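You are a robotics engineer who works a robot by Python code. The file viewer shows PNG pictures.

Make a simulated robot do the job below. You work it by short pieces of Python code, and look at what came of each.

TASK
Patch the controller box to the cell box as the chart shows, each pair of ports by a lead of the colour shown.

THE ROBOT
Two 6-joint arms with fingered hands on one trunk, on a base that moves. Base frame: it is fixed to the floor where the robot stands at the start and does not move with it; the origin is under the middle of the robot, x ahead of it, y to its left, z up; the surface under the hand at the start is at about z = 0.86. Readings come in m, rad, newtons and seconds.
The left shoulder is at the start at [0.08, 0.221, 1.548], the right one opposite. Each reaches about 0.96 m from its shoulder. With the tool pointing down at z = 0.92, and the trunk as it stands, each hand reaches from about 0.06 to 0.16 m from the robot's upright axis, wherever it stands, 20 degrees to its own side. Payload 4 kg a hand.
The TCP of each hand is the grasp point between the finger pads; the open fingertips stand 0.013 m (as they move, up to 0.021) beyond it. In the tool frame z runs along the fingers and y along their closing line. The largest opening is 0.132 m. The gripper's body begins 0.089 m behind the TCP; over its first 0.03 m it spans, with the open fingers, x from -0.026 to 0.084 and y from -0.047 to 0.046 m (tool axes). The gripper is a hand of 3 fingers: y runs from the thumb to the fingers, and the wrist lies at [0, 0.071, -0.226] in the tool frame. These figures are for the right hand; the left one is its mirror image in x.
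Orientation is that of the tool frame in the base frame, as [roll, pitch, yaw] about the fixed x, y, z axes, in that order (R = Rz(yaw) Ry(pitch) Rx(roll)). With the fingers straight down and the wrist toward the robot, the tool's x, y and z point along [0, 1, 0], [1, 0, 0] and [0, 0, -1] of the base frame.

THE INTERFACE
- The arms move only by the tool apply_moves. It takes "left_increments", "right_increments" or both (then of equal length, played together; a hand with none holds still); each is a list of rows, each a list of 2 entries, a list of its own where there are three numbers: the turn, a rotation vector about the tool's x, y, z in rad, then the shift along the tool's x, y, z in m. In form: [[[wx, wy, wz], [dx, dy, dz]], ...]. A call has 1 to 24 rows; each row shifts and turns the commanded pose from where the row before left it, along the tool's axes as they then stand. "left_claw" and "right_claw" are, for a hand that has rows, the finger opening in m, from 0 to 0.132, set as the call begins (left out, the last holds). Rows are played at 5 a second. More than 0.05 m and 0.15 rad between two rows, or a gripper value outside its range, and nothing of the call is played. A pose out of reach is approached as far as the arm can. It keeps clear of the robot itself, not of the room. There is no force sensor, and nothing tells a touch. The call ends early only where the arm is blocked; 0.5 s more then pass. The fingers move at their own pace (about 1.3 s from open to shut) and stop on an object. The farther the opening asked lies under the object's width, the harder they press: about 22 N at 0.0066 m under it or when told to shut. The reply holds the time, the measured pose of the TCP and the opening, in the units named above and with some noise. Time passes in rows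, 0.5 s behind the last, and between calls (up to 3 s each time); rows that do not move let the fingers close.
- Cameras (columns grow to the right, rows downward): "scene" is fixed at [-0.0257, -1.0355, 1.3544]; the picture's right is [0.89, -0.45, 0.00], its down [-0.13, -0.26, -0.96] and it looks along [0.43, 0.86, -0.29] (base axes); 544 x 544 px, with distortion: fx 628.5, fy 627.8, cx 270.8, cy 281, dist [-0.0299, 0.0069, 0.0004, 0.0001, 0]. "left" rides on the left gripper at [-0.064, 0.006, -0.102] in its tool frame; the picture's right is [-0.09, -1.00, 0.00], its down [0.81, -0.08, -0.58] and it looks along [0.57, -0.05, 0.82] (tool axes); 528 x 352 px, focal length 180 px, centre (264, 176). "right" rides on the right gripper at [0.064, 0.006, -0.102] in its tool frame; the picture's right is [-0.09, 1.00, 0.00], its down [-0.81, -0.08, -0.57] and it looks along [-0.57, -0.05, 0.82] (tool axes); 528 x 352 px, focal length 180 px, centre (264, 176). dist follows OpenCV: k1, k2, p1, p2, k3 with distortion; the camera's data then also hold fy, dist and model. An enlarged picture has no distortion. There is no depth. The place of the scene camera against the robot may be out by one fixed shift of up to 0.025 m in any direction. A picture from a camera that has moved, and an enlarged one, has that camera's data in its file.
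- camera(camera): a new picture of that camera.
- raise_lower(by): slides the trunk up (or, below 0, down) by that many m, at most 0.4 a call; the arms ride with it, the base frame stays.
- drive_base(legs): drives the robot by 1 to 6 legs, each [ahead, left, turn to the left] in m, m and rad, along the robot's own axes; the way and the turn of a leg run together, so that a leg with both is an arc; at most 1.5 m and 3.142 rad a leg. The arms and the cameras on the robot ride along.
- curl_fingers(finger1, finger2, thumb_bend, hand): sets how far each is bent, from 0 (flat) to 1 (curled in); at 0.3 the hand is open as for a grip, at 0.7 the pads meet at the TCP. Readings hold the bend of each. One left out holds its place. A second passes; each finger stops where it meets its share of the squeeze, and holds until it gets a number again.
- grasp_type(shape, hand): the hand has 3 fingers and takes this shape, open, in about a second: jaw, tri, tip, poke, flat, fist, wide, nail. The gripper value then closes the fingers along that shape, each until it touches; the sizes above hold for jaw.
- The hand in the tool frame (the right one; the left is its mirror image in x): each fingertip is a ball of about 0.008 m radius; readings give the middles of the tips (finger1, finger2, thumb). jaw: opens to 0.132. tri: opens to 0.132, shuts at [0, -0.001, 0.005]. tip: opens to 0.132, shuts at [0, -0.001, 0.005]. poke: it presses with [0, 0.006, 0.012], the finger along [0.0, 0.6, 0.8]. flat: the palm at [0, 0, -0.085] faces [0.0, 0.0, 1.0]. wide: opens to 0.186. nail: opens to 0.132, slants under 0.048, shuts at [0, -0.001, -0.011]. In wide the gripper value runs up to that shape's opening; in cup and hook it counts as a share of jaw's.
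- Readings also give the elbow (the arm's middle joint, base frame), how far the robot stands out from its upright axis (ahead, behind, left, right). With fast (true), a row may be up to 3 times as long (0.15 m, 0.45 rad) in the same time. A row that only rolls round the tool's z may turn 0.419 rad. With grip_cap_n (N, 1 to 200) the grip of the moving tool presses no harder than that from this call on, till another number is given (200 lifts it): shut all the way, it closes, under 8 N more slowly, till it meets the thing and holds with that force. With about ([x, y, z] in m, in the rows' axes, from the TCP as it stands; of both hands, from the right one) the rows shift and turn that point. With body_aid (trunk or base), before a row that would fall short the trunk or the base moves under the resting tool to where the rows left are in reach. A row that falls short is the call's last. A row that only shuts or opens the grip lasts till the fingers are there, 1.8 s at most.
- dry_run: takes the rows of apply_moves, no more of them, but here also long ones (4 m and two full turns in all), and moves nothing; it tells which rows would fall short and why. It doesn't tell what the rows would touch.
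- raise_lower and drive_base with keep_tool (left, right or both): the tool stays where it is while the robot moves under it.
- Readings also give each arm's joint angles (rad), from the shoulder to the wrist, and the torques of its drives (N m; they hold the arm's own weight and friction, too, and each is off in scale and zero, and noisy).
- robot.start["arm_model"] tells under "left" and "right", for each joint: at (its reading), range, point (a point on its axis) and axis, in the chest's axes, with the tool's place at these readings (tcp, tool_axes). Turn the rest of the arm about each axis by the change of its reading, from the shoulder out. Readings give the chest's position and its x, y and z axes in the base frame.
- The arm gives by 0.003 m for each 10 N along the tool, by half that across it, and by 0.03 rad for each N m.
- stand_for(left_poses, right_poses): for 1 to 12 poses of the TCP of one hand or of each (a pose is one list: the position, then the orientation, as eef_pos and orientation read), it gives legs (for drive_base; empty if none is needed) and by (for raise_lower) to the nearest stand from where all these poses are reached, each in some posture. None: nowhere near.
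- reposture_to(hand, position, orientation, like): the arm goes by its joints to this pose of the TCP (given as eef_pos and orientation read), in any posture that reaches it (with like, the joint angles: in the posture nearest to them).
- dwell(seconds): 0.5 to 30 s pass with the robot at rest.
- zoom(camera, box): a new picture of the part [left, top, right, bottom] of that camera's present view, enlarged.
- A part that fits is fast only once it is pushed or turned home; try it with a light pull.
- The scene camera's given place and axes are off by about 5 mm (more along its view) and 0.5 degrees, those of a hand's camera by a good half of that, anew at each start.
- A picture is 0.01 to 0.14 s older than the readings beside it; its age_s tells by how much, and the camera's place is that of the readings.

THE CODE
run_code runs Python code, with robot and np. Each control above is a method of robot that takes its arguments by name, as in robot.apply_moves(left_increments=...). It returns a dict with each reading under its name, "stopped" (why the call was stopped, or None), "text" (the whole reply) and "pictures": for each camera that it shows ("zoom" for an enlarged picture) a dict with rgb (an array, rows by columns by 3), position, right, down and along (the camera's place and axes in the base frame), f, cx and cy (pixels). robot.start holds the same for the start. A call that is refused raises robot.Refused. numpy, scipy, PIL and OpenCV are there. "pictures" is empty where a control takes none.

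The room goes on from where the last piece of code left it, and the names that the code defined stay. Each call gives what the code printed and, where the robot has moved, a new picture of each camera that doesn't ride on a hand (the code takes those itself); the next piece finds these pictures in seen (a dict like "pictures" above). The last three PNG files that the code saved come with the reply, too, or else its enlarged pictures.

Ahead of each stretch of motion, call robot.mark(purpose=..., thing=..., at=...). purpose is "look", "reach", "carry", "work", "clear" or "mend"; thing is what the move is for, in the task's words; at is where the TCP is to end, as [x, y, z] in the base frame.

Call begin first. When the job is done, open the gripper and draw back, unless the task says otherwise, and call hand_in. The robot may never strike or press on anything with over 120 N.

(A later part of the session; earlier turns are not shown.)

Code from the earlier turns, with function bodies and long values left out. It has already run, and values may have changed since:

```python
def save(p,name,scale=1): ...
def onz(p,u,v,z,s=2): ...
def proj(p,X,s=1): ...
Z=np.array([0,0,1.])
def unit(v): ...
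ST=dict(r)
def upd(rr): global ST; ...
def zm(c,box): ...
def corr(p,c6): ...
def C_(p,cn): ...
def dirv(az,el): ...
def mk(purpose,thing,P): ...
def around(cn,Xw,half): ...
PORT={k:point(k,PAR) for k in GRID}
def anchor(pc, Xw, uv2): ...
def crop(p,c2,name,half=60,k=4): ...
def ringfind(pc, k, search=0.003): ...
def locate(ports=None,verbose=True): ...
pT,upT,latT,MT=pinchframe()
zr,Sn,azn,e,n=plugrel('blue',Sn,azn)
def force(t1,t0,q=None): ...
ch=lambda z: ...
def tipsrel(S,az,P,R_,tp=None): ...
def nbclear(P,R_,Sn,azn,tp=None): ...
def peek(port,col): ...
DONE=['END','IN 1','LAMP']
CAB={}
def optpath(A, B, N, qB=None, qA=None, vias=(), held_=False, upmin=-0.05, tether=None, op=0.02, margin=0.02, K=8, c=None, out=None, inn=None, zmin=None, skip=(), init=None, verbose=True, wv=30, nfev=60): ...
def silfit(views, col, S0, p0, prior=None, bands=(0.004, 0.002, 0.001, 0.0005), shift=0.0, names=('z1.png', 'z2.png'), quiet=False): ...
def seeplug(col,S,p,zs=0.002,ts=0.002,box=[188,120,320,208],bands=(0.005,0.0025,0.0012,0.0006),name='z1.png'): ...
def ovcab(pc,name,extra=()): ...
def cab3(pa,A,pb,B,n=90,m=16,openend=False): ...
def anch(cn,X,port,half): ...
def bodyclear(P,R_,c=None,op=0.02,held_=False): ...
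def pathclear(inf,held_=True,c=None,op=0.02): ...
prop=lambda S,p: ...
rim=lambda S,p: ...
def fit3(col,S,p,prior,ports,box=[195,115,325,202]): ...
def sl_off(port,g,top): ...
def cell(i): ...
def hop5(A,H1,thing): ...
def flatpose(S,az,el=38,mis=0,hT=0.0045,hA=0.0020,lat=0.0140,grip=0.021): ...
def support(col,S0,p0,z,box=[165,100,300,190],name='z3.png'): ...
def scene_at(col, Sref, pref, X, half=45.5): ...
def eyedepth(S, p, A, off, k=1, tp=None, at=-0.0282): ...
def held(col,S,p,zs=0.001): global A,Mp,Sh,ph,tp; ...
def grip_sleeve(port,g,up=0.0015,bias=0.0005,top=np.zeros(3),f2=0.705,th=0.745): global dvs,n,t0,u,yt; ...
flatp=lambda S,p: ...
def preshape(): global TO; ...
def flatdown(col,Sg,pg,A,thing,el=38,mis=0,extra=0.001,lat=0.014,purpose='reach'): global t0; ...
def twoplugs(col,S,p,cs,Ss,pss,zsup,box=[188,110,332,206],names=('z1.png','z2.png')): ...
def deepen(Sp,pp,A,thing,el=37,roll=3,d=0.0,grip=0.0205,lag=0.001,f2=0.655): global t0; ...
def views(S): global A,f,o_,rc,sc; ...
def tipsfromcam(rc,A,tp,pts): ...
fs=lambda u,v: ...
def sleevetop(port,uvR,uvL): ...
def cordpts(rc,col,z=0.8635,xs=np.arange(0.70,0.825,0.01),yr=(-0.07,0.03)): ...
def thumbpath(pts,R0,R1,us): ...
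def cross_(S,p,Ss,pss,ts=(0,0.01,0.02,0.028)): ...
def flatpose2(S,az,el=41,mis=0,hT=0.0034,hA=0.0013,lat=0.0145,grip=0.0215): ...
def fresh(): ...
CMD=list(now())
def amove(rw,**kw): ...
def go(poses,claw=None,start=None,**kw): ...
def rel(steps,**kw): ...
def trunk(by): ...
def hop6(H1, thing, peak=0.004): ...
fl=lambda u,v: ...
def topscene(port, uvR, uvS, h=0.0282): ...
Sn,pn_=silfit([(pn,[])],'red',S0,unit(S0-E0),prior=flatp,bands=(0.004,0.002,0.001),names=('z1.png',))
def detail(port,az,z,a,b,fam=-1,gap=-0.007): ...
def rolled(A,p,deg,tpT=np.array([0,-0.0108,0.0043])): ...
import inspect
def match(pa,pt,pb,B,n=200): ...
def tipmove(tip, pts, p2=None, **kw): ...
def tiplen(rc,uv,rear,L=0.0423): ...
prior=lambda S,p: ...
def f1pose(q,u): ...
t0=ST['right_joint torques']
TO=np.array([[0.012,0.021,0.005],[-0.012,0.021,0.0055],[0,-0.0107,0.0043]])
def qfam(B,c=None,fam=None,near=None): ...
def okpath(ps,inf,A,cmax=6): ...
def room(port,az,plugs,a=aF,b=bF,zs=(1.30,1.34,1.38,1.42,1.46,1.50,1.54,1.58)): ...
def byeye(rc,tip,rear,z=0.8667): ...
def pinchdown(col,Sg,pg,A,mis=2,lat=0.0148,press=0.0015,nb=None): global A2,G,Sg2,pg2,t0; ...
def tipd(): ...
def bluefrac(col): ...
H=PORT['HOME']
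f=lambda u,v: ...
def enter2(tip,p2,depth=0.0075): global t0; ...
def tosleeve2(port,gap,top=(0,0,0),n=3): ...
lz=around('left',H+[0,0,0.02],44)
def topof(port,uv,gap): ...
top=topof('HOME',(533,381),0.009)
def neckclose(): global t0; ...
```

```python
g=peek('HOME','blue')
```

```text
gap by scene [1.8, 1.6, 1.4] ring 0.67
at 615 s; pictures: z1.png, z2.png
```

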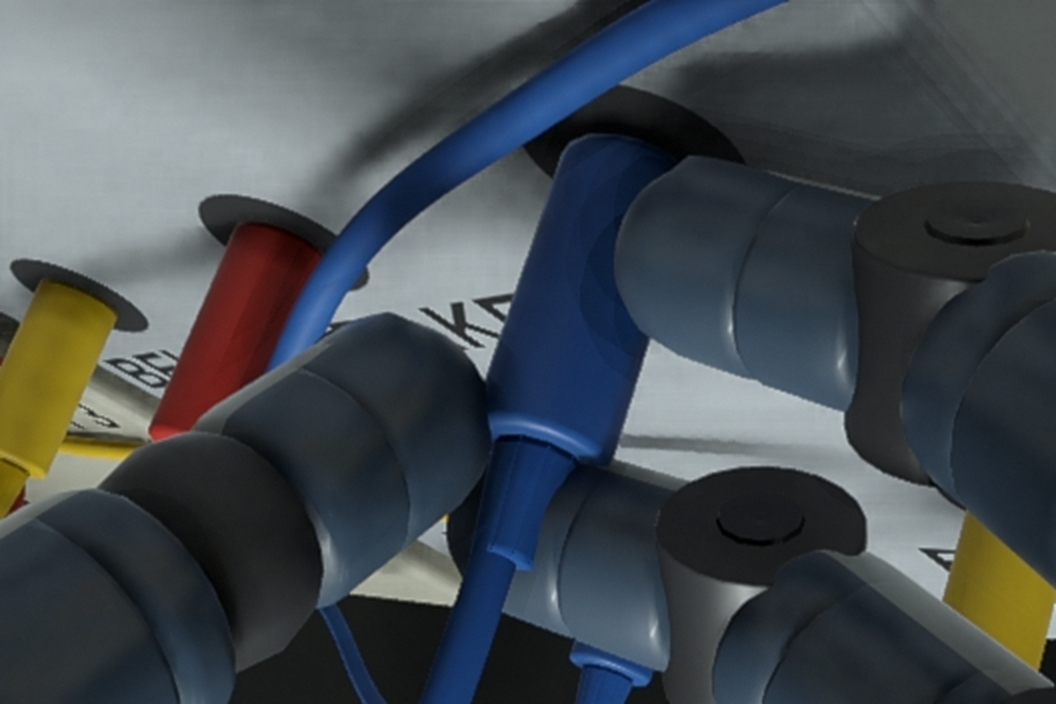

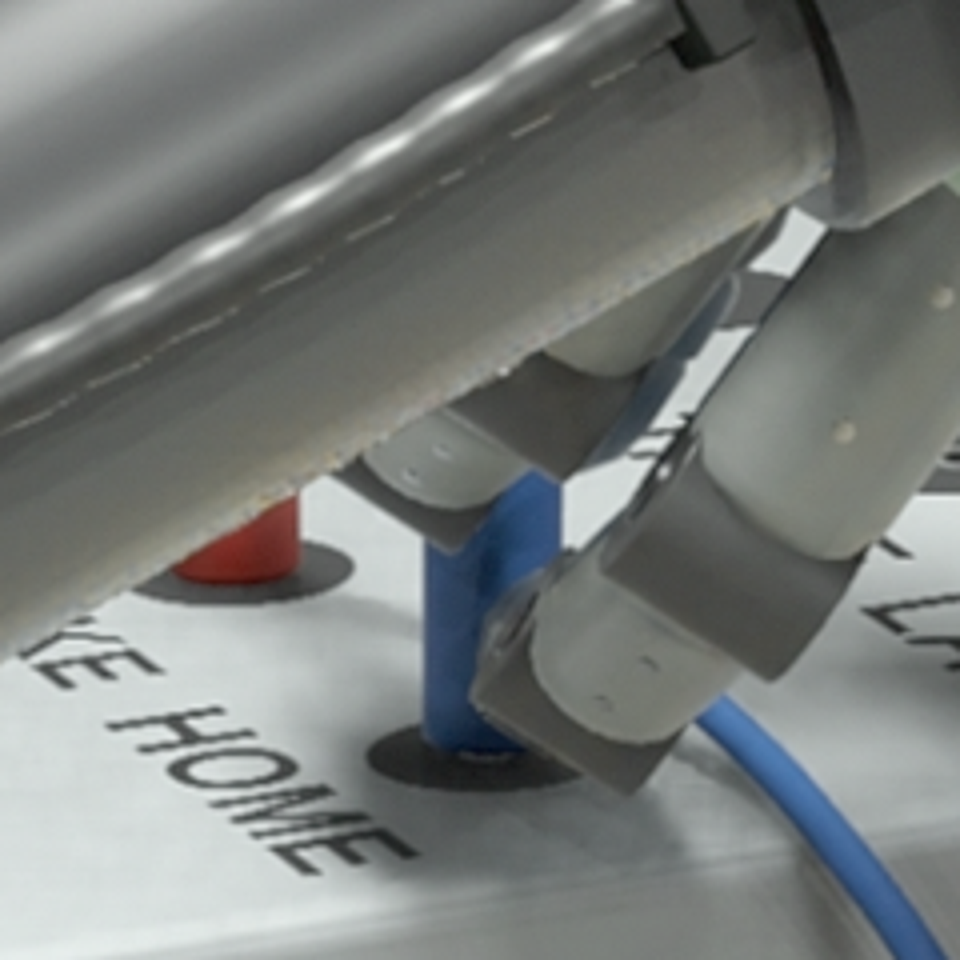

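```python
rel([[-0.0003,0.0005,-0.0018],[-0.0003,0.0004,-0.0018]]);print(force(ST['right_joint torques'],t0))
```

```text
t 615.4 None moved [-0.4954 -0.8753 -0.8444] asked [-0.6  0.9 -3.6] to CMD [ 1.2 -1.4  7.1] [[0.0116, 0.021, 0.0047], [-0.0127, 0.0043, 0.0037], [0.0006, -0.0074, 0.0029]] [0.62, 0.71, 0.71]
[ -0.0712  -4.5785 -14.6187]
at 615 s; pictures: scene, 2623_zoom.png, 2625_zoom.png, 2626_zoom.png
```

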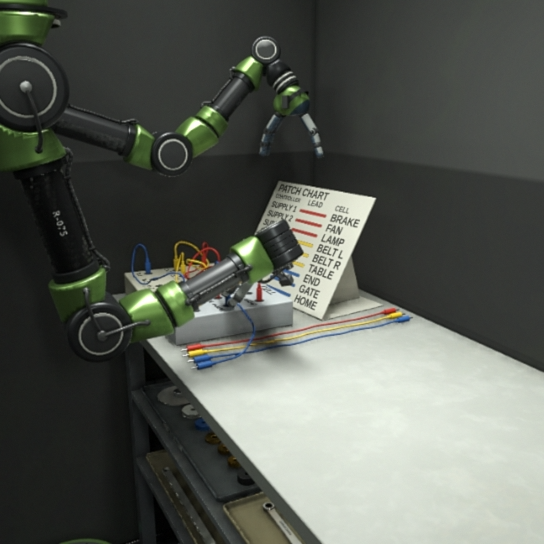

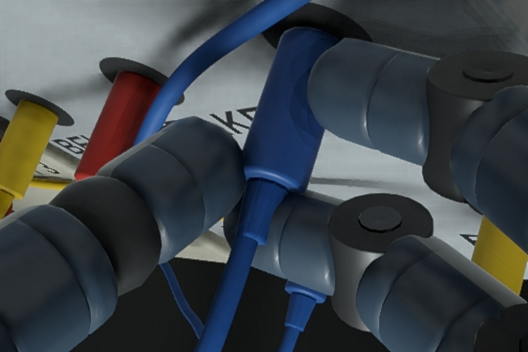

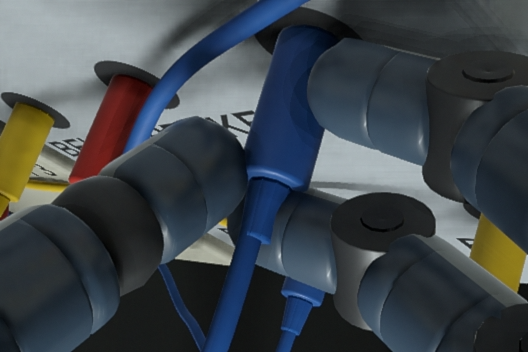

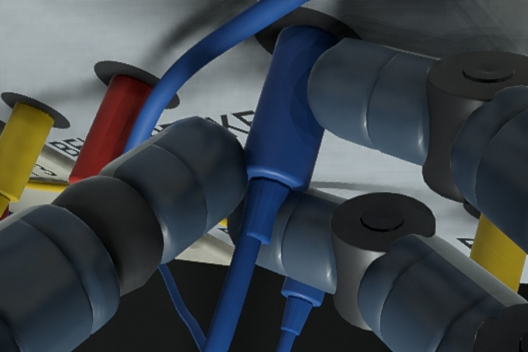

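```python
g=peek('HOME','blue')
```

```text
gap by scene [-0.4, -0.3, -0.2] ring 0.53
at 615 s; pictures: z1.png, z2.png
```

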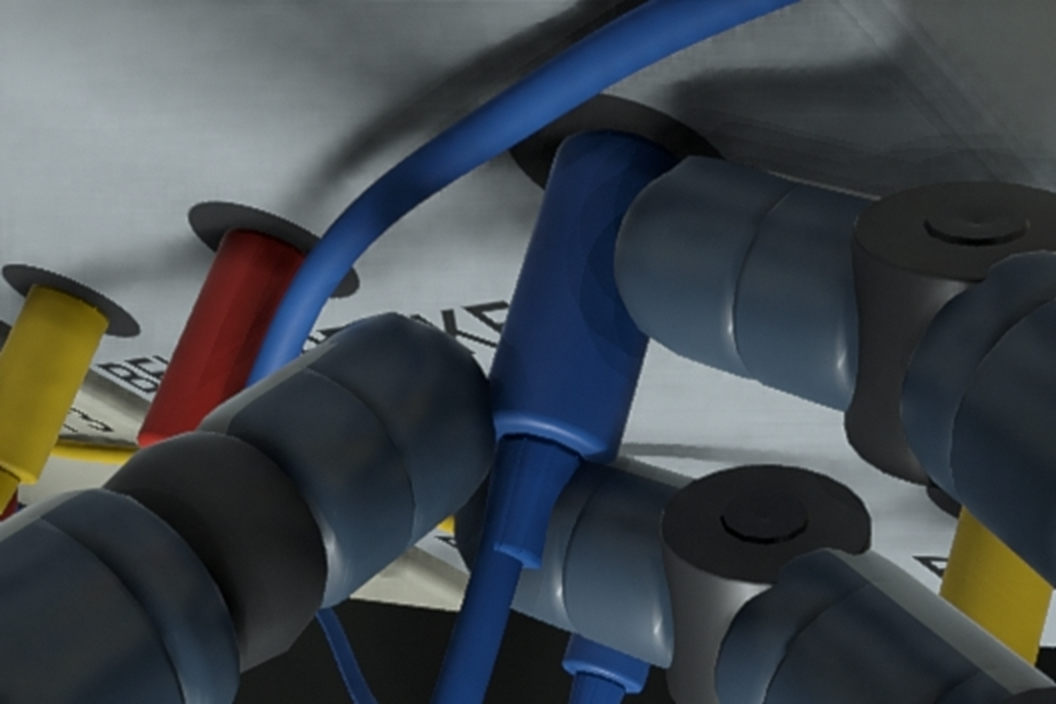

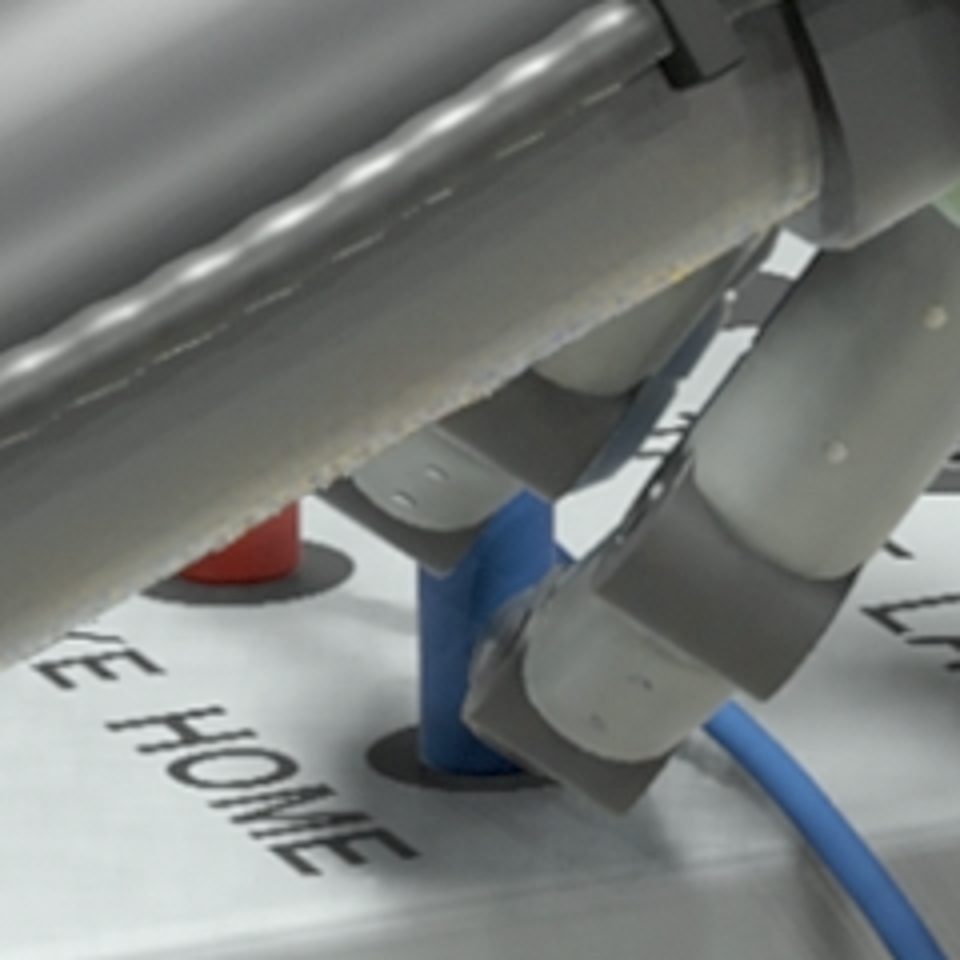

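```python
rel([[0,0,0.004],[0,0,0.004],[0,0,0.003]]);print(force(ST['right_joint torques'],t0))
```

```text
t 616.6 None moved [0.0118 1.9216 3.3787] asked [ 0.  0. 11.] to CMD [ 1.2  0.5 -0.5] [[0.0116, 0.021, 0.0047], [-0.0123, 0.0081, 0.0052], [0.0002, -0.0038, 0.0023]] [0.62, 0.7, 0.72]
[-1.1647 -2.2755  0.8524]
at 617 s; pictures: scene, 2633_zoom.png, 2635_zoom.png, 2636_zoom.png
```

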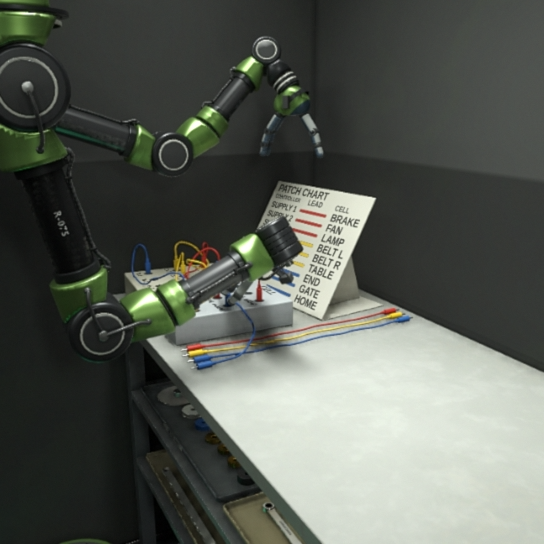

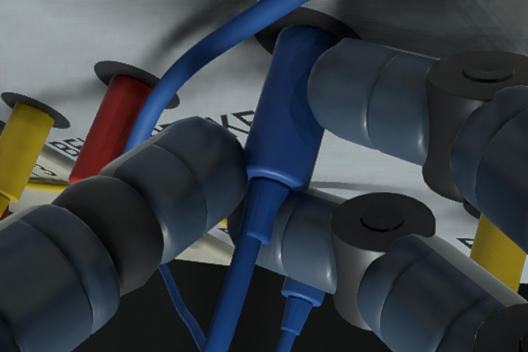

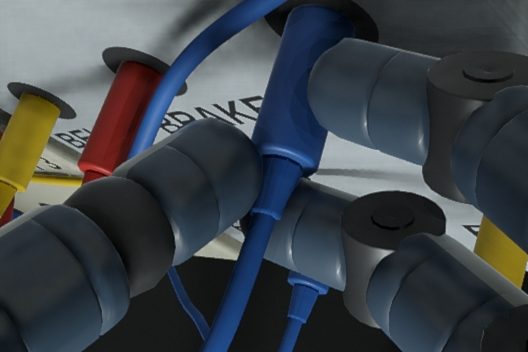

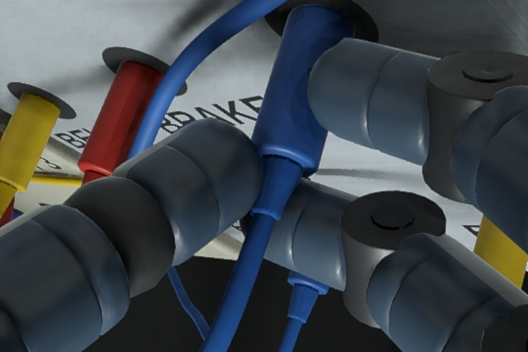

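```python
g=peek('HOME','blue');scn=C_(around('scene',np.array([0.385,0.01,0.88]),55),'scene');save(scn,'z3.png',2)
```

```text
gap by scene [-0.5, -0.4, -0.4] ring 0.62
at 617 s; pictures: z1.png, z2.png, z3.png
```

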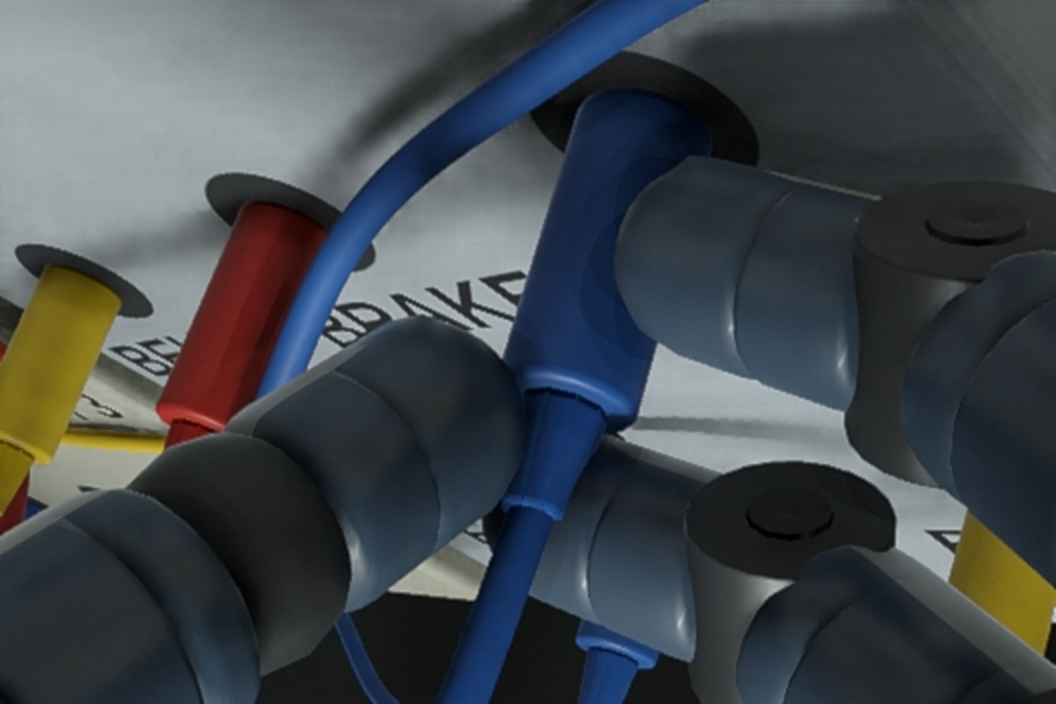

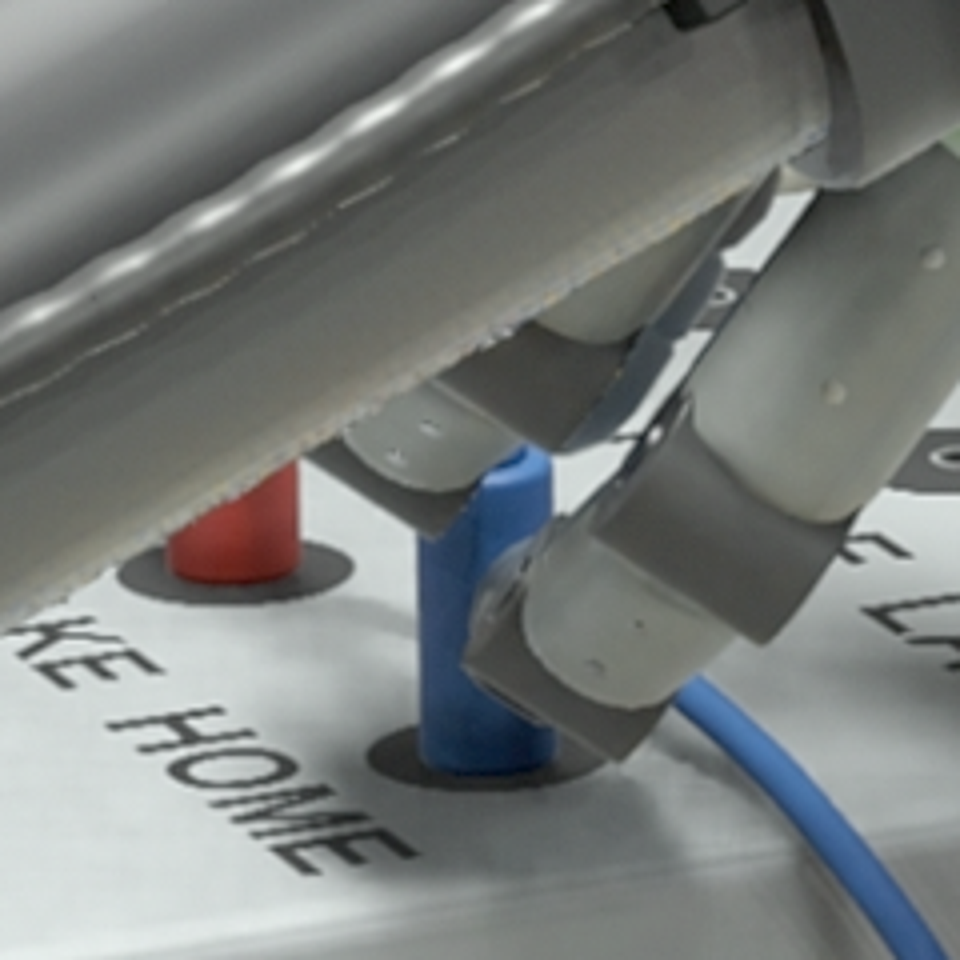

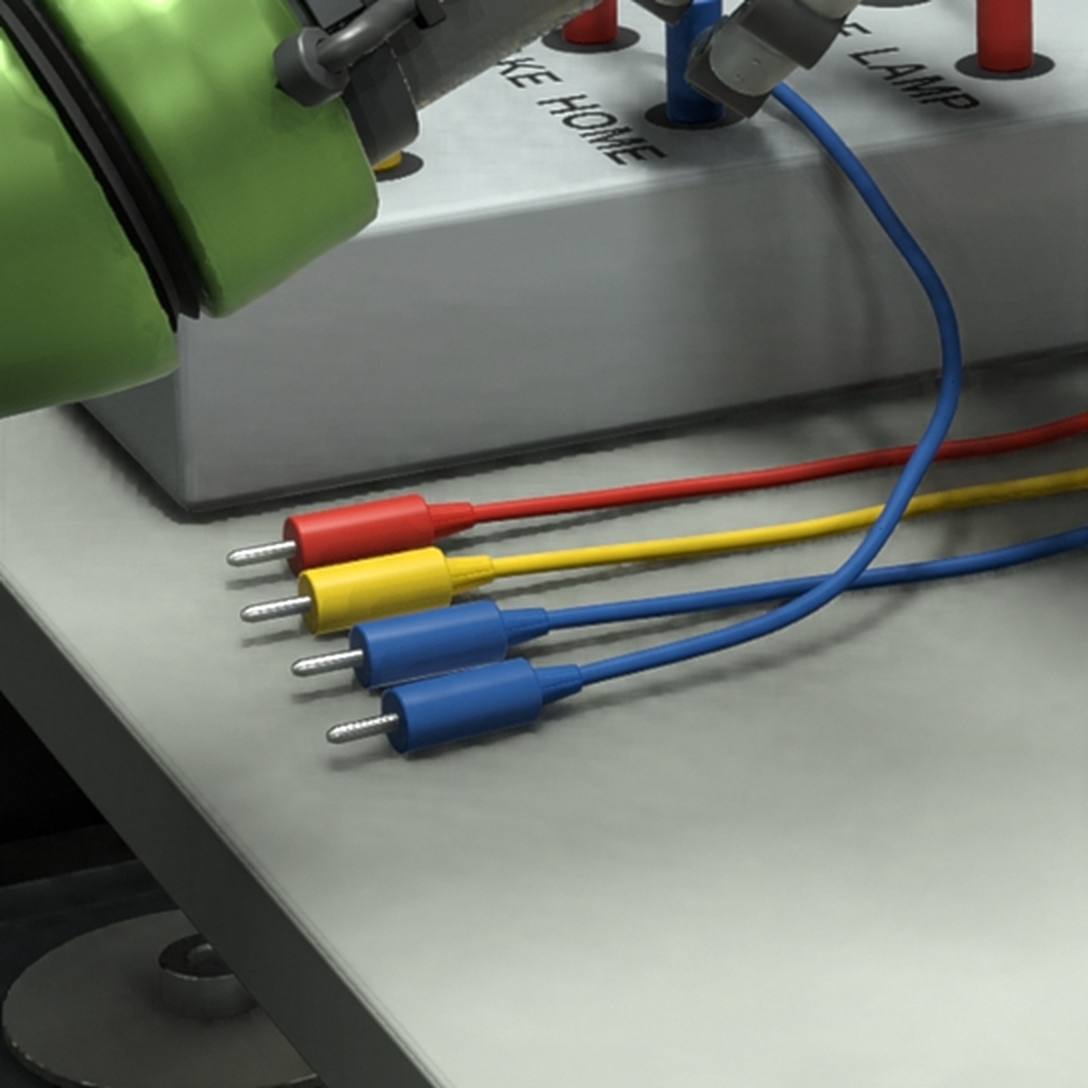

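```python
DONE.append('HOME');dk=np.array([0.001,0.001,0.0016])
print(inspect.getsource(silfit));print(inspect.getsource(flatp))
NE={}
for nm,t_,r_ in[('b3',(327,738),(535,685)),('b2',(291,668),(500,627)),('y1',(240,615),(446,574)),('r0',(226,557),(428,521))]:
    S_,p_,L=byeye(scn,t_,r_,0.865);NE[nm]=(S_+dk,np.arctan2(p_[1],p_[0]));print(nm,np.round(S_,4),round(np.degrees(NE[nm][1]),1),round(L,4))
Sn,azn=NE['b3']
for dy in(0,-0.01,-0.02,-0.03):
  for da in(0,10,20):
    G=flatpose(Sn+[0,dy,0],azn+np.radians(da),41,0,hT=0.0036,hA=0.0022,lat=0.0145,grip=0.0215);print(dy,da,nbclear(*G,*NE['b2'])[0],nbclear(*G,*NE['y1'])[0],bodyclear(*G,c=ch(1.54)))
```

```text
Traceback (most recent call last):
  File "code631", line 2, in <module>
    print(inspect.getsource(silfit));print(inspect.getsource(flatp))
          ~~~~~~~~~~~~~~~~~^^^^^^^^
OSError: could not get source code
at 617 s; pictures: none, as the robot has not moved
```

```python
print(DONE);NE={}
for nm,t_,r_ in[('b3',(327,738),(535,685)),('b2',(291,668),(500,627)),('y1',(240,615),(446,574)),('r0',(226,557),(428,521))]:
    S_,p_,L=byeye(scn,t_,r_,0.865);NE[nm]=(S_+dk,np.arctan2(p_[1],p_[0]));print(nm,np.round(S_,4),round(np.degrees(NE[nm][1]),1),round(L,4))
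Sn,azn=NE['b3']
for dy in(0,-0.01,-0.02,-0.03):
  for da in(0,10,20):
    G=flatpose(Sn+[0,dy,0],azn+np.radians(da),41,0,hT=0.0036,hA=0.0022,lat=0.0145,grip=0.0215);print(dy,da,nbclear(*G,*NE['b2'])[0],nbclear(*G,*NE['y1'])[0],bodyclear(*G,c=ch(1.54)))
```

```text
['END', 'IN 1', 'LAMP', 'SUPPLY 3', 'BELT L', 'OUT 1', 'BELT R', 'OUT 2', 'BRAKE', 'SUPPLY 1', 'HOME']
b3 [ 0.3408 -0.0239  0.865 ] -173.4 0.0436
b2 [0.3458 0.0083 0.865 ] -179.6 0.0427
y1 [0.3456 0.0375 0.865 ] -178.6 0.0431
r0 [0.3528 0.0662 0.865 ] 179.2 0.0425
0 0 -2.4 18.7 ([-0.26, 0.23, 0.0, 1.04, -0.6, -1.79, -2.17], 0.22, {'table': 0, 'plugs': 35})
0 10 -4.0 16.4 ([-0.33, 0.2, 0.0, 1.08, -0.65, -1.74, -2.26], 0.27, {'table': 0, 'plugs': 15})
0 20 -5.0 15.1 ([-0.4, 0.16, 0.0, 1.13, -0.69, -1.69, -2.35], 0.32, {'table': 0, 'cell': 37, 'plugs': 6})
-0.01 0 4.4 26.9 ([-0.24, 0.22, 0.0, 1.05, -0.61, -1.78, -2.19], 0.23, {'table': 0})
-0.01 10 2.8 24.2 ([-0.31, 0.19, 0.0, 1.09, -0.66, -1.73, -2.28], 0.28, {'table': 0, 'plugs': 20})
-0.01 20 1.7 22.6 ([-0.38, 0.15, 0.0, 1.15, -0.7, -1.68, -2.37], 0.33, {'table': 0, 'plugs': 9})
-0.02 0 11.3 35.1 ([-0.22, 0.21, 0.0, 1.06, -0.62, -1.77, -2.21], 0.24, {'table': 0})
-0.02 10 9.5 32.0 ([-0.29, 0.18, 0.0, 1.11, -0.67, -1.72, -2.3], 0.29, {'table': 0, 'plugs': 27})
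-0.02 20 8.4 30.1 ([-0.36, 0.14, 0.0, 1.16, -0.71, -1.66, -2.39], 0.34, {'table': 0, 'plugs': 13})
-0.03 0 19.2 43.3 ([-0.2, 0.2, 0.0, 1.07, -0.63, -1.76, -2.23], 0.25, {'table': 0})
-0.03 10 17.0 39.9 ([-0.27, 0.17, 0.0, 1.12, -0.68, -1.71, -2.32], 0.3, {'table': 0, 'plugs': 33})
-0.03 20 15.7 37.7 ([-0.34, 0.13, 0.0, 1.17, -0.72, -1.65, -2.41], 0.36, {'table': 0, 'plugs': 18})
at 617 s; pictures: none, as the robot has not moved
```

```python
def release(what,dz=0,d=None):
    global TO
    R_=CMD[1];d_=unit(-R_[:,2]+[0,0,0.1]) if d is None else unit(d);yt=unit(R_[:,1]*[1,1,0])
    mk('clear',what,CMD[0]+d_*0.04+Z*dz);preshape();TO=np.array([[0.012,0.021,0.005],[-0.012,0.021,0.0055],[0,-0.0107,0.0043]])
    rel([d_*0.006+yt*0.002,d_*0.015+yt*0.001,d_*0.02])
    if abs(dz)>0.005: trunk(dz)
release('blue plug in HOME',1.54-ST['chest position'][2])
X=np.array([0.43,0.10,0.93]);sc=anch('scene',X,'TABLE',75);save(sc,'z1.png',2);lc=anch('left',X,'TABLE',60);save(lc,'z2.png',2)
```

```text
[[0.0116, 0.021, 0.0047], [-0.0119, 0.0222, 0.0051], [-0.0006, -0.0106, 0.0038]]
t 618.9 None moved [  7.5208 -27.7519  31.2129] asked [  7.6206 -26.3134  31.7346] to CMD [ 0.1 -1.4 -0.4] [[0.0116, 0.021, 0.0047], [-0.0119, 0.0222, 0.0051], [-0.0006, -0.0106, 0.0038]] [0.62, 0.62, 0.69]
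621.8 None [0.0057, 0.1679, 1.5398] to CMD [ 2.1 -0.6 -1.6] [[0.0116, 0.021, 0.0047], [-0.0119, 0.0222, 0.0051], [-0.0006, -0.0106, 0.0038]]
scene ring 1.0
left ring 1.0
at 622 s; pictures: scene, z1.png, z2.png
```

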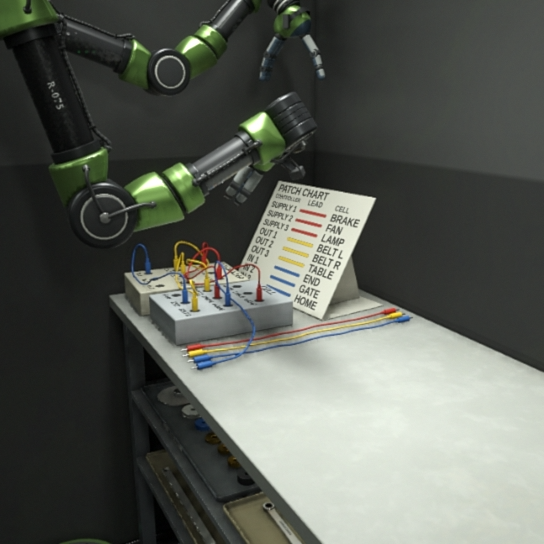

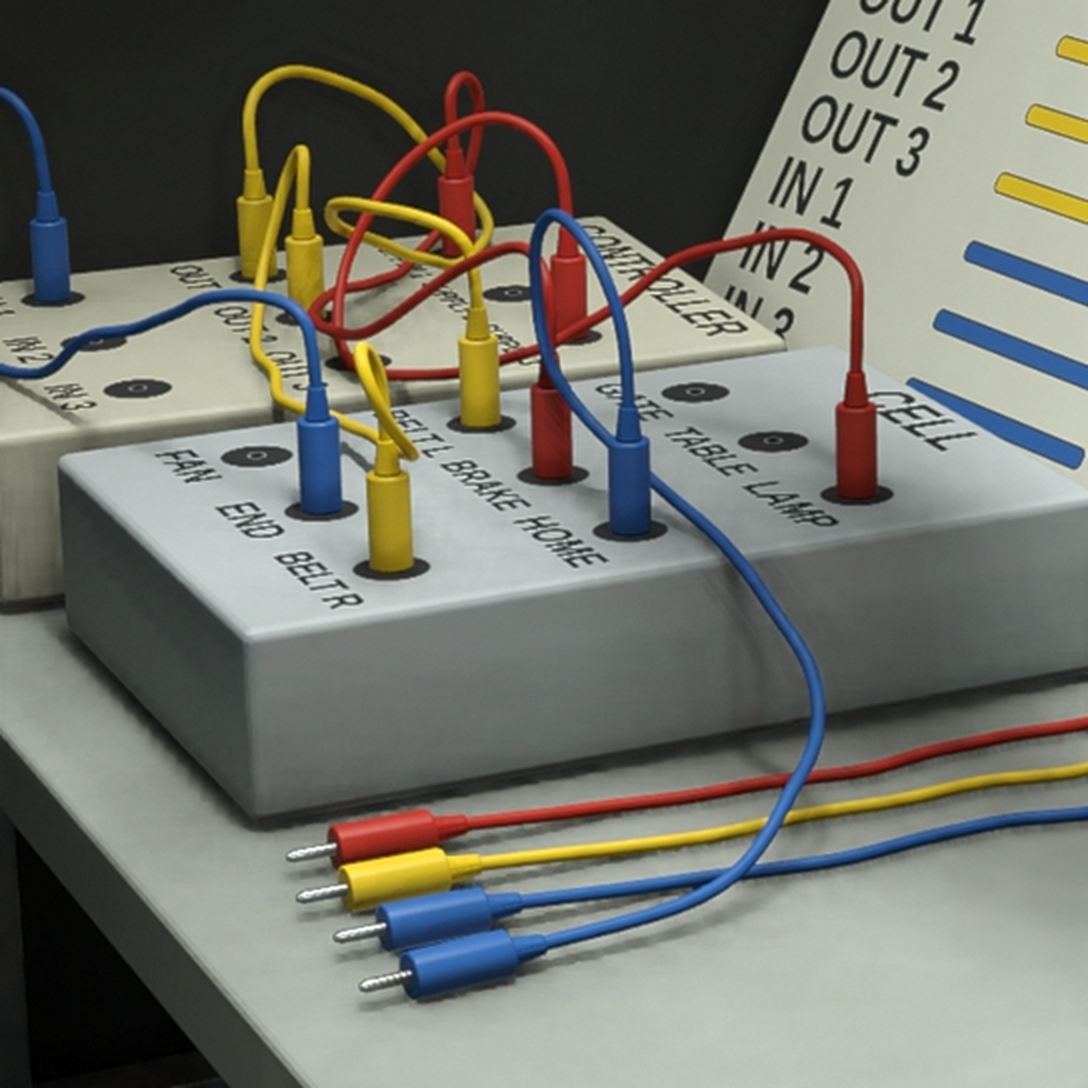

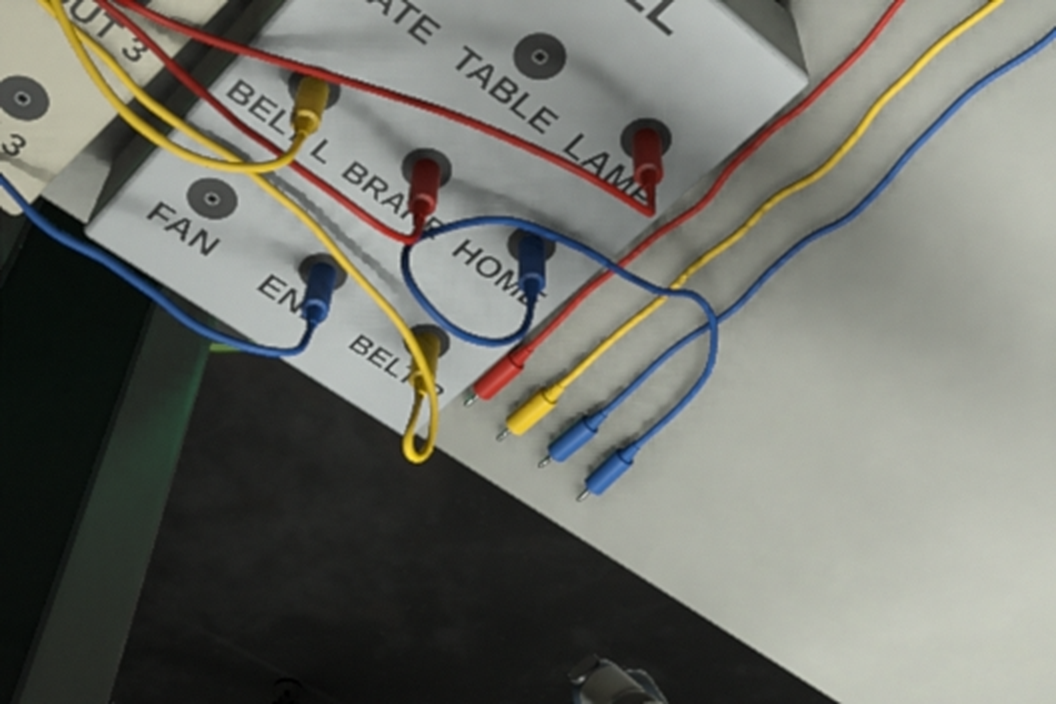

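```python
CAB['b3']=cab3(sc,[(629,405),(622,320),(595,245),(558,215),(537,260),(548,350),(590,420),(660,485),(740,570),(805,670),(818,740),(785,815),(735,875),(660,915),(548,942)],lc,[(531,295),(525,330),(490,343),(440,322),(408,270),(420,235),(480,219),(545,230),(620,270),(680,293),(712,320),(705,370),(670,415),(636,447)],m=18);print(np.round(CAB['b3'],3).tolist())
X=np.array([0.45,0.33,0.95]);sct=anch('scene',X,'IN 3',60);ovcab(sct,'z1.png');lct=anch('left',X,'IN 3',56);ovcab(lct,'z2.png')
G=flatpose(Sn,azn,41,0,hT=0.0036,hA=0.0022,lat=0.0145,grip=0.0215);A=tuple(CMD);B=(G[0]+[0,-0.003,0.020],G[1]);qB=qfam(B,fam=-1);print(qB)
ps,inf=optpath(A,B,24,wlim=0.3,qlim=0.35,qB=qB,inn=(-Z,0.03),margin=0.05);print(np.round([p+R_@MT for p,R_ in ps][::2],3).tolist());pathclear(inf,False);print(np.round(inf['Q'][::4],2));ok=okpath(ps,inf,A,10)
```

```text
miss 0.7 mm, length 0.408
[[0.47, 0.133, 0.96], [0.47, 0.139, 0.983], [0.468, 0.156, 1.0], [0.463, 0.177, 0.995], [0.467, 0.19, 0.977], [0.47, 0.183, 0.954], [0.476, 0.166, 0.939], [0.482, 0.145, 0.929], [0.485, 0.122, 0.923], [0.485, 0.098, 0.918], [0.486, 0.076, 0.911], [0.485, 0.053, 0.902], [0.481, 0.032, 0.892], [0.468, 0.016, 0.88], [0.451, 0.001, 0.872], [0.431, -0.011, 0.867], [0.408, -0.017, 0.865], [0.384, -0.02, 0.865]]
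scene ring 1.0
left ring 1.0
[-0.2624  0.1925  0.      1.1483 -0.6135 -1.8494 -2.2203]
{'cost': 1.17, 'pen': {'len': 0.05, 'rot': 0.55, 'q': 0.27, 'acc': 0.04, 'qacc': 0.26}, 'clear': {'table': 0.02, 'cables': 0.024}, 'wmax': 0.254, 'vmax': 0.022}
[[0.472, 0.11, 1.16], [0.461, 0.097, 1.13], [0.449, 0.08, 1.096], [0.434, 0.059, 1.059], [0.417, 0.037, 1.025], [0.4, 0.016, 0.993], [0.383, -0.003, 0.965], [0.371, -0.017, 0.941], [0.365, -0.025, 0.918], [0.364, -0.025, 0.899], [0.364, -0.025, 0.891], [0.364, -0.025, 0.887]]
table [99, 99, 99, 99, 99, 99, 99, 99, 99, 99, 99, 99, 99, 91, 77, 65, 54, 44, 34, 28, 24, 22, 20, 19, 20]
cables [99, 99, 99, 99, 99, 99, 98, 94, 87, 80, 79, 86, 97, 86, 73, 63, 55, 48, 38, 31, 27, 25, 24, 24, 25]
[[ 0.08  0.16  0.    1.91  1.22 -1.6   2.73]
 [ 0.03  0.03  0.    2.05  1.09 -1.73  2.1 ]
 [ 0.01 -0.21  0.    2.15  0.81 -1.84  1.11]
 [ 0.08 -0.38  0.    2.11  0.38 -1.86  0.01]
 [ 0.11 -0.3   0.    1.96 -0.07 -1.86 -1.02]
 [-0.07 -0.03  0.    1.59 -0.4  -1.86 -1.83]
 [-0.26  0.19  0.    1.15 -0.61 -1.85 -2.22]]
right 24 rows; far: [] min margin 0.14 max step 0.28 end q [-0.26  0.19  0.    1.15 -0.61 -1.85 -2.22]
right clear {'table': (0.02, 22, 2), 'back': (0.333, 0, 8), 'left': (0.386, 0, 2), 'cell': (0.08, 23, 4), 'ctrl': (0.221, 23, 10), 'chart': (0.198, 23, 10)}
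every row is in reach
at 622 s; pictures: scene, z1.png, z2.png
```

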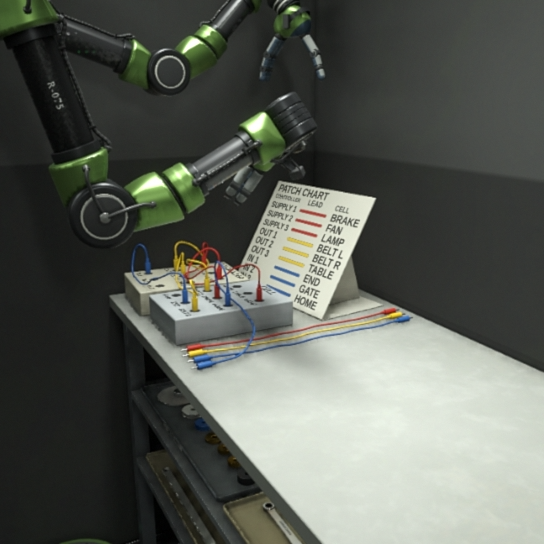

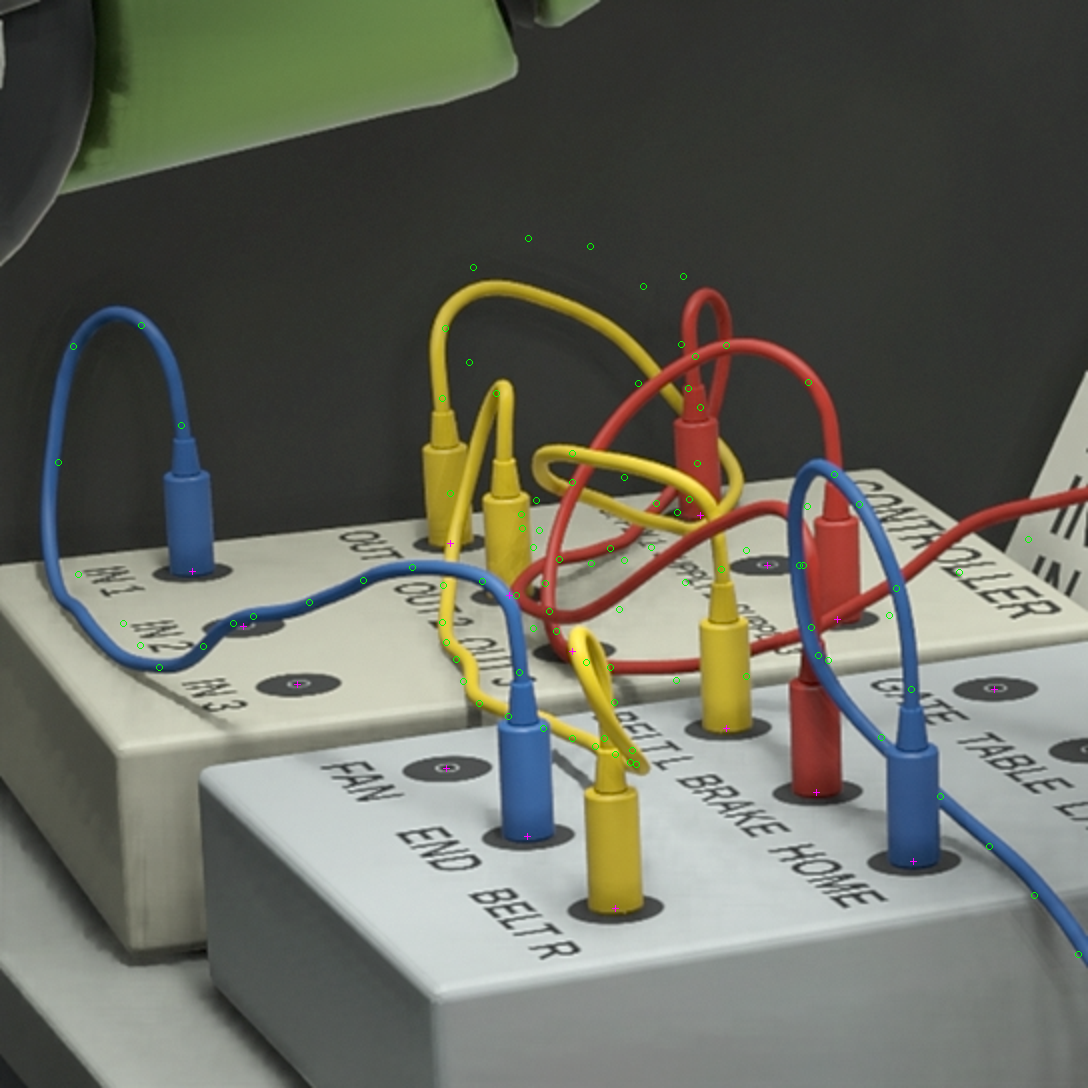

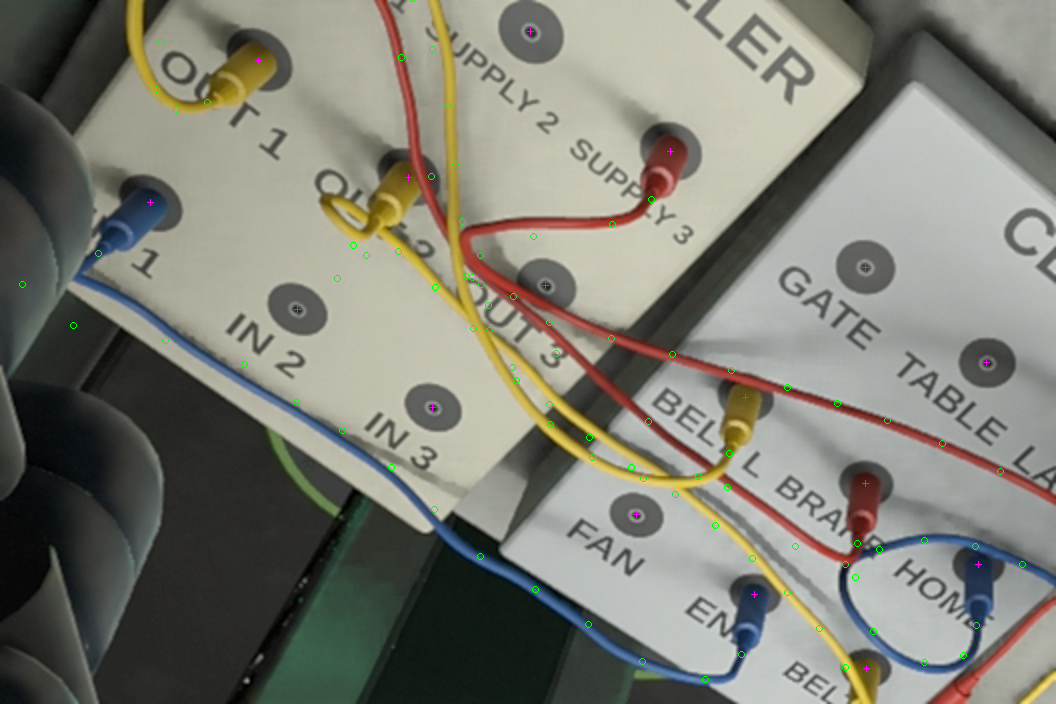

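```python
if ok:
    mk('reach','second blue lead, second plug',G[0]);go(ps,fast=True,grip_cap_n=15);print(ST['right_joint angles'],ST['right_fingertips'])
```

```text
t 627.6 err [ 0.5 -2.3 -0.5] to CMD [ 0.5 -2.3 -0.5] [ 0.001 -0.006 -0.003] cz 1.5398
[-0.26, 0.183, 0.0, 1.171, -0.613, -1.854, -2.225] [[0.0116, 0.021, 0.0047], [-0.0119, 0.0222, 0.0051], [-0.0006, -0.0106, 0.0038]]
at 628 s; pictures: scene
```

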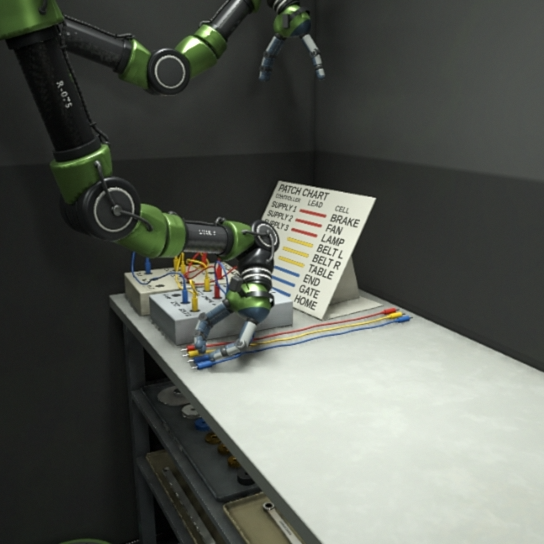

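```python
z_=zm('right',[150,60,380,213]);rc=C_(z_,'right');save(z_,'z3.png',2)
Sg,pg,A=seeplug('blue',np.r_[Sn[:2],0.8667],dirv(azn,0),zs=0.00005);azg=np.arctan2(pg[1],pg[0]);print(tipsrel(Sg,azg,*A).tolist(),(A[0]-CMD[0])*1e3)
```

```text
S [ 0.3397 -0.022   0.8666] az -175.4 tilt 0.0 misfit [0.079] shift [] bleed [-0.1]
[[5.0, -2.2, 39.4], [17.9, -13.6, 22.7], [23.9, 19.8, 21.7]] [-0.2227 -1.6591 -1.8575]
at 628 s; pictures: z3.png, z1.png
```

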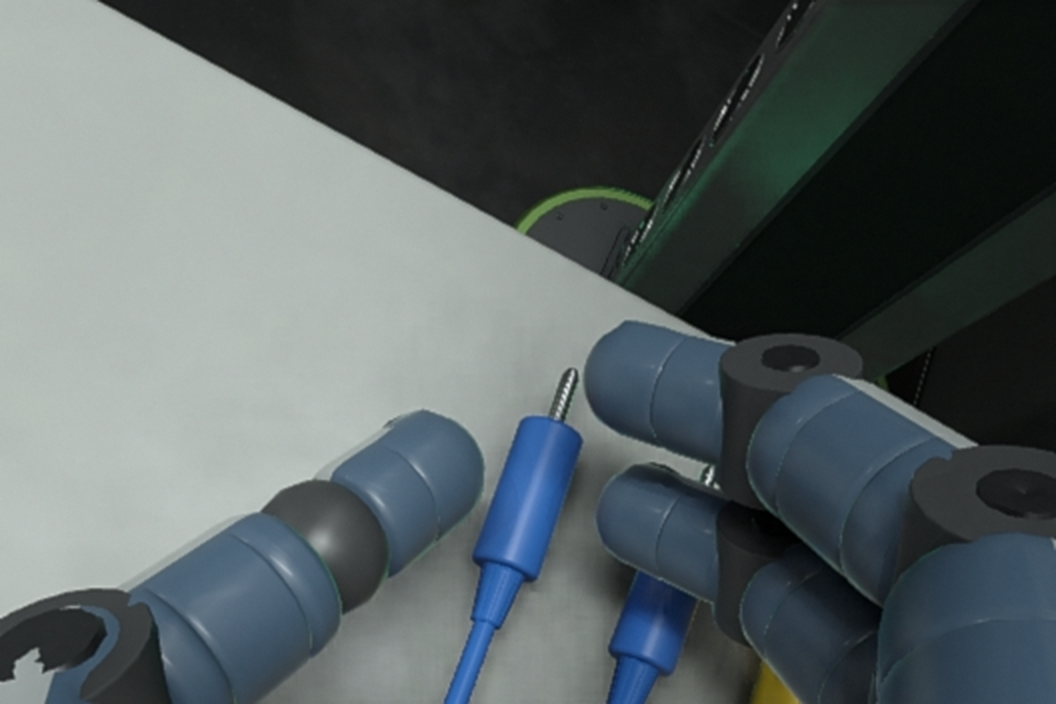

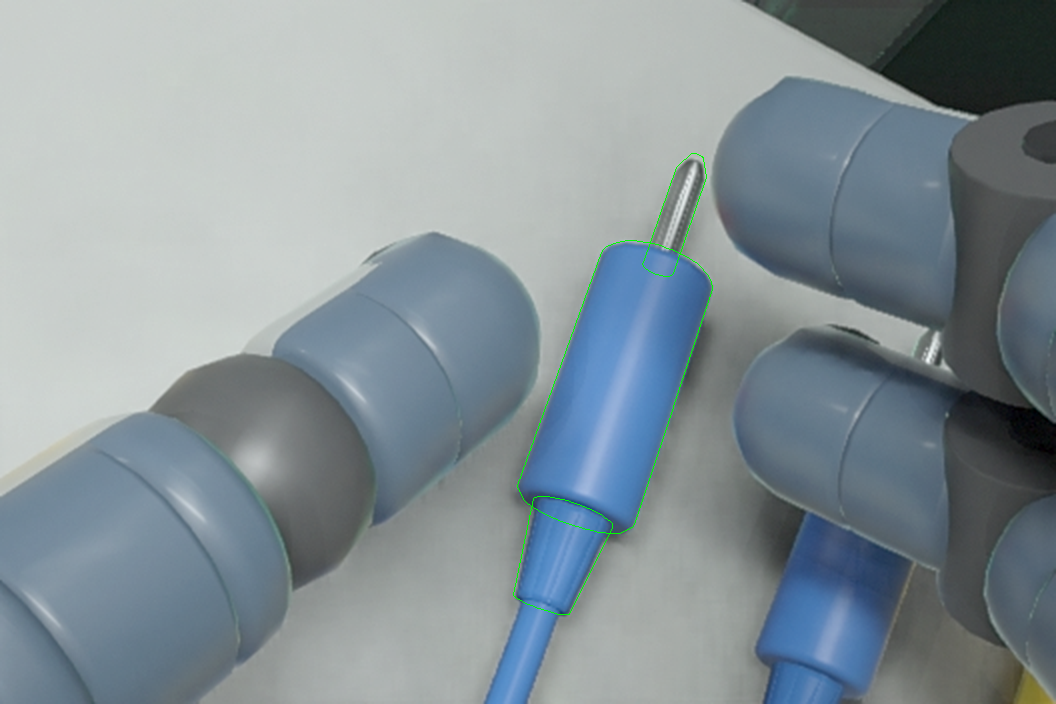

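```python
G=flatpose(Sg,azg,41,1,hT=0.0036,hA=0.0022,lat=0.0148,grip=0.0215);left_=np.cross(Z,dirv(azg,0));print(tipsrel(Sg,azg,*G).tolist())
ps=[(G[0]+Z*z+left_*l,G[1]) for z,l in((0.012,0.0045),(0.0055,0.005),(0.0035,0.009),(0.0028,0.014),(0.0028,0.0175),(0.003,0.0135))]
print([nbclear(*p_,*NE['b2'])[0] for p_ in ps]);go(ps,start=A)
Sg,pg,A=seeplug('blue',Sg+left_*0.0125,pg,zs=0.00005);azg=np.arctan2(pg[1],pg[0]);print(tipsrel(Sg,azg,*A).tolist(),(A[0]-CMD[0])*1e3)
```

```text
[[3.7, -7.1, 21.4], [16.7, -18.3, 4.6], [22.1, 15.1, 3.6]]
[9.5, 5.1, 6.4, 9.2, 11.6, 9.1]
t 629.5 err [ 1.2 -1.   1.5] to CMD [ 1.1 -2.6 -0.4] [ 0.002 -0.001  0.003] cz 1.5398
S [ 0.3412 -0.029   0.8667] az -172.3 tilt 0.0 misfit [0.103] shift [] bleed [0.2]
[[4.1, 0.4, 25.7], [17.4, -10.2, 8.8], [21.2, 23.5, 7.8]] [ 1.1899 -2.2893 -0.6963]
at 629 s; pictures: scene, z1.png
```

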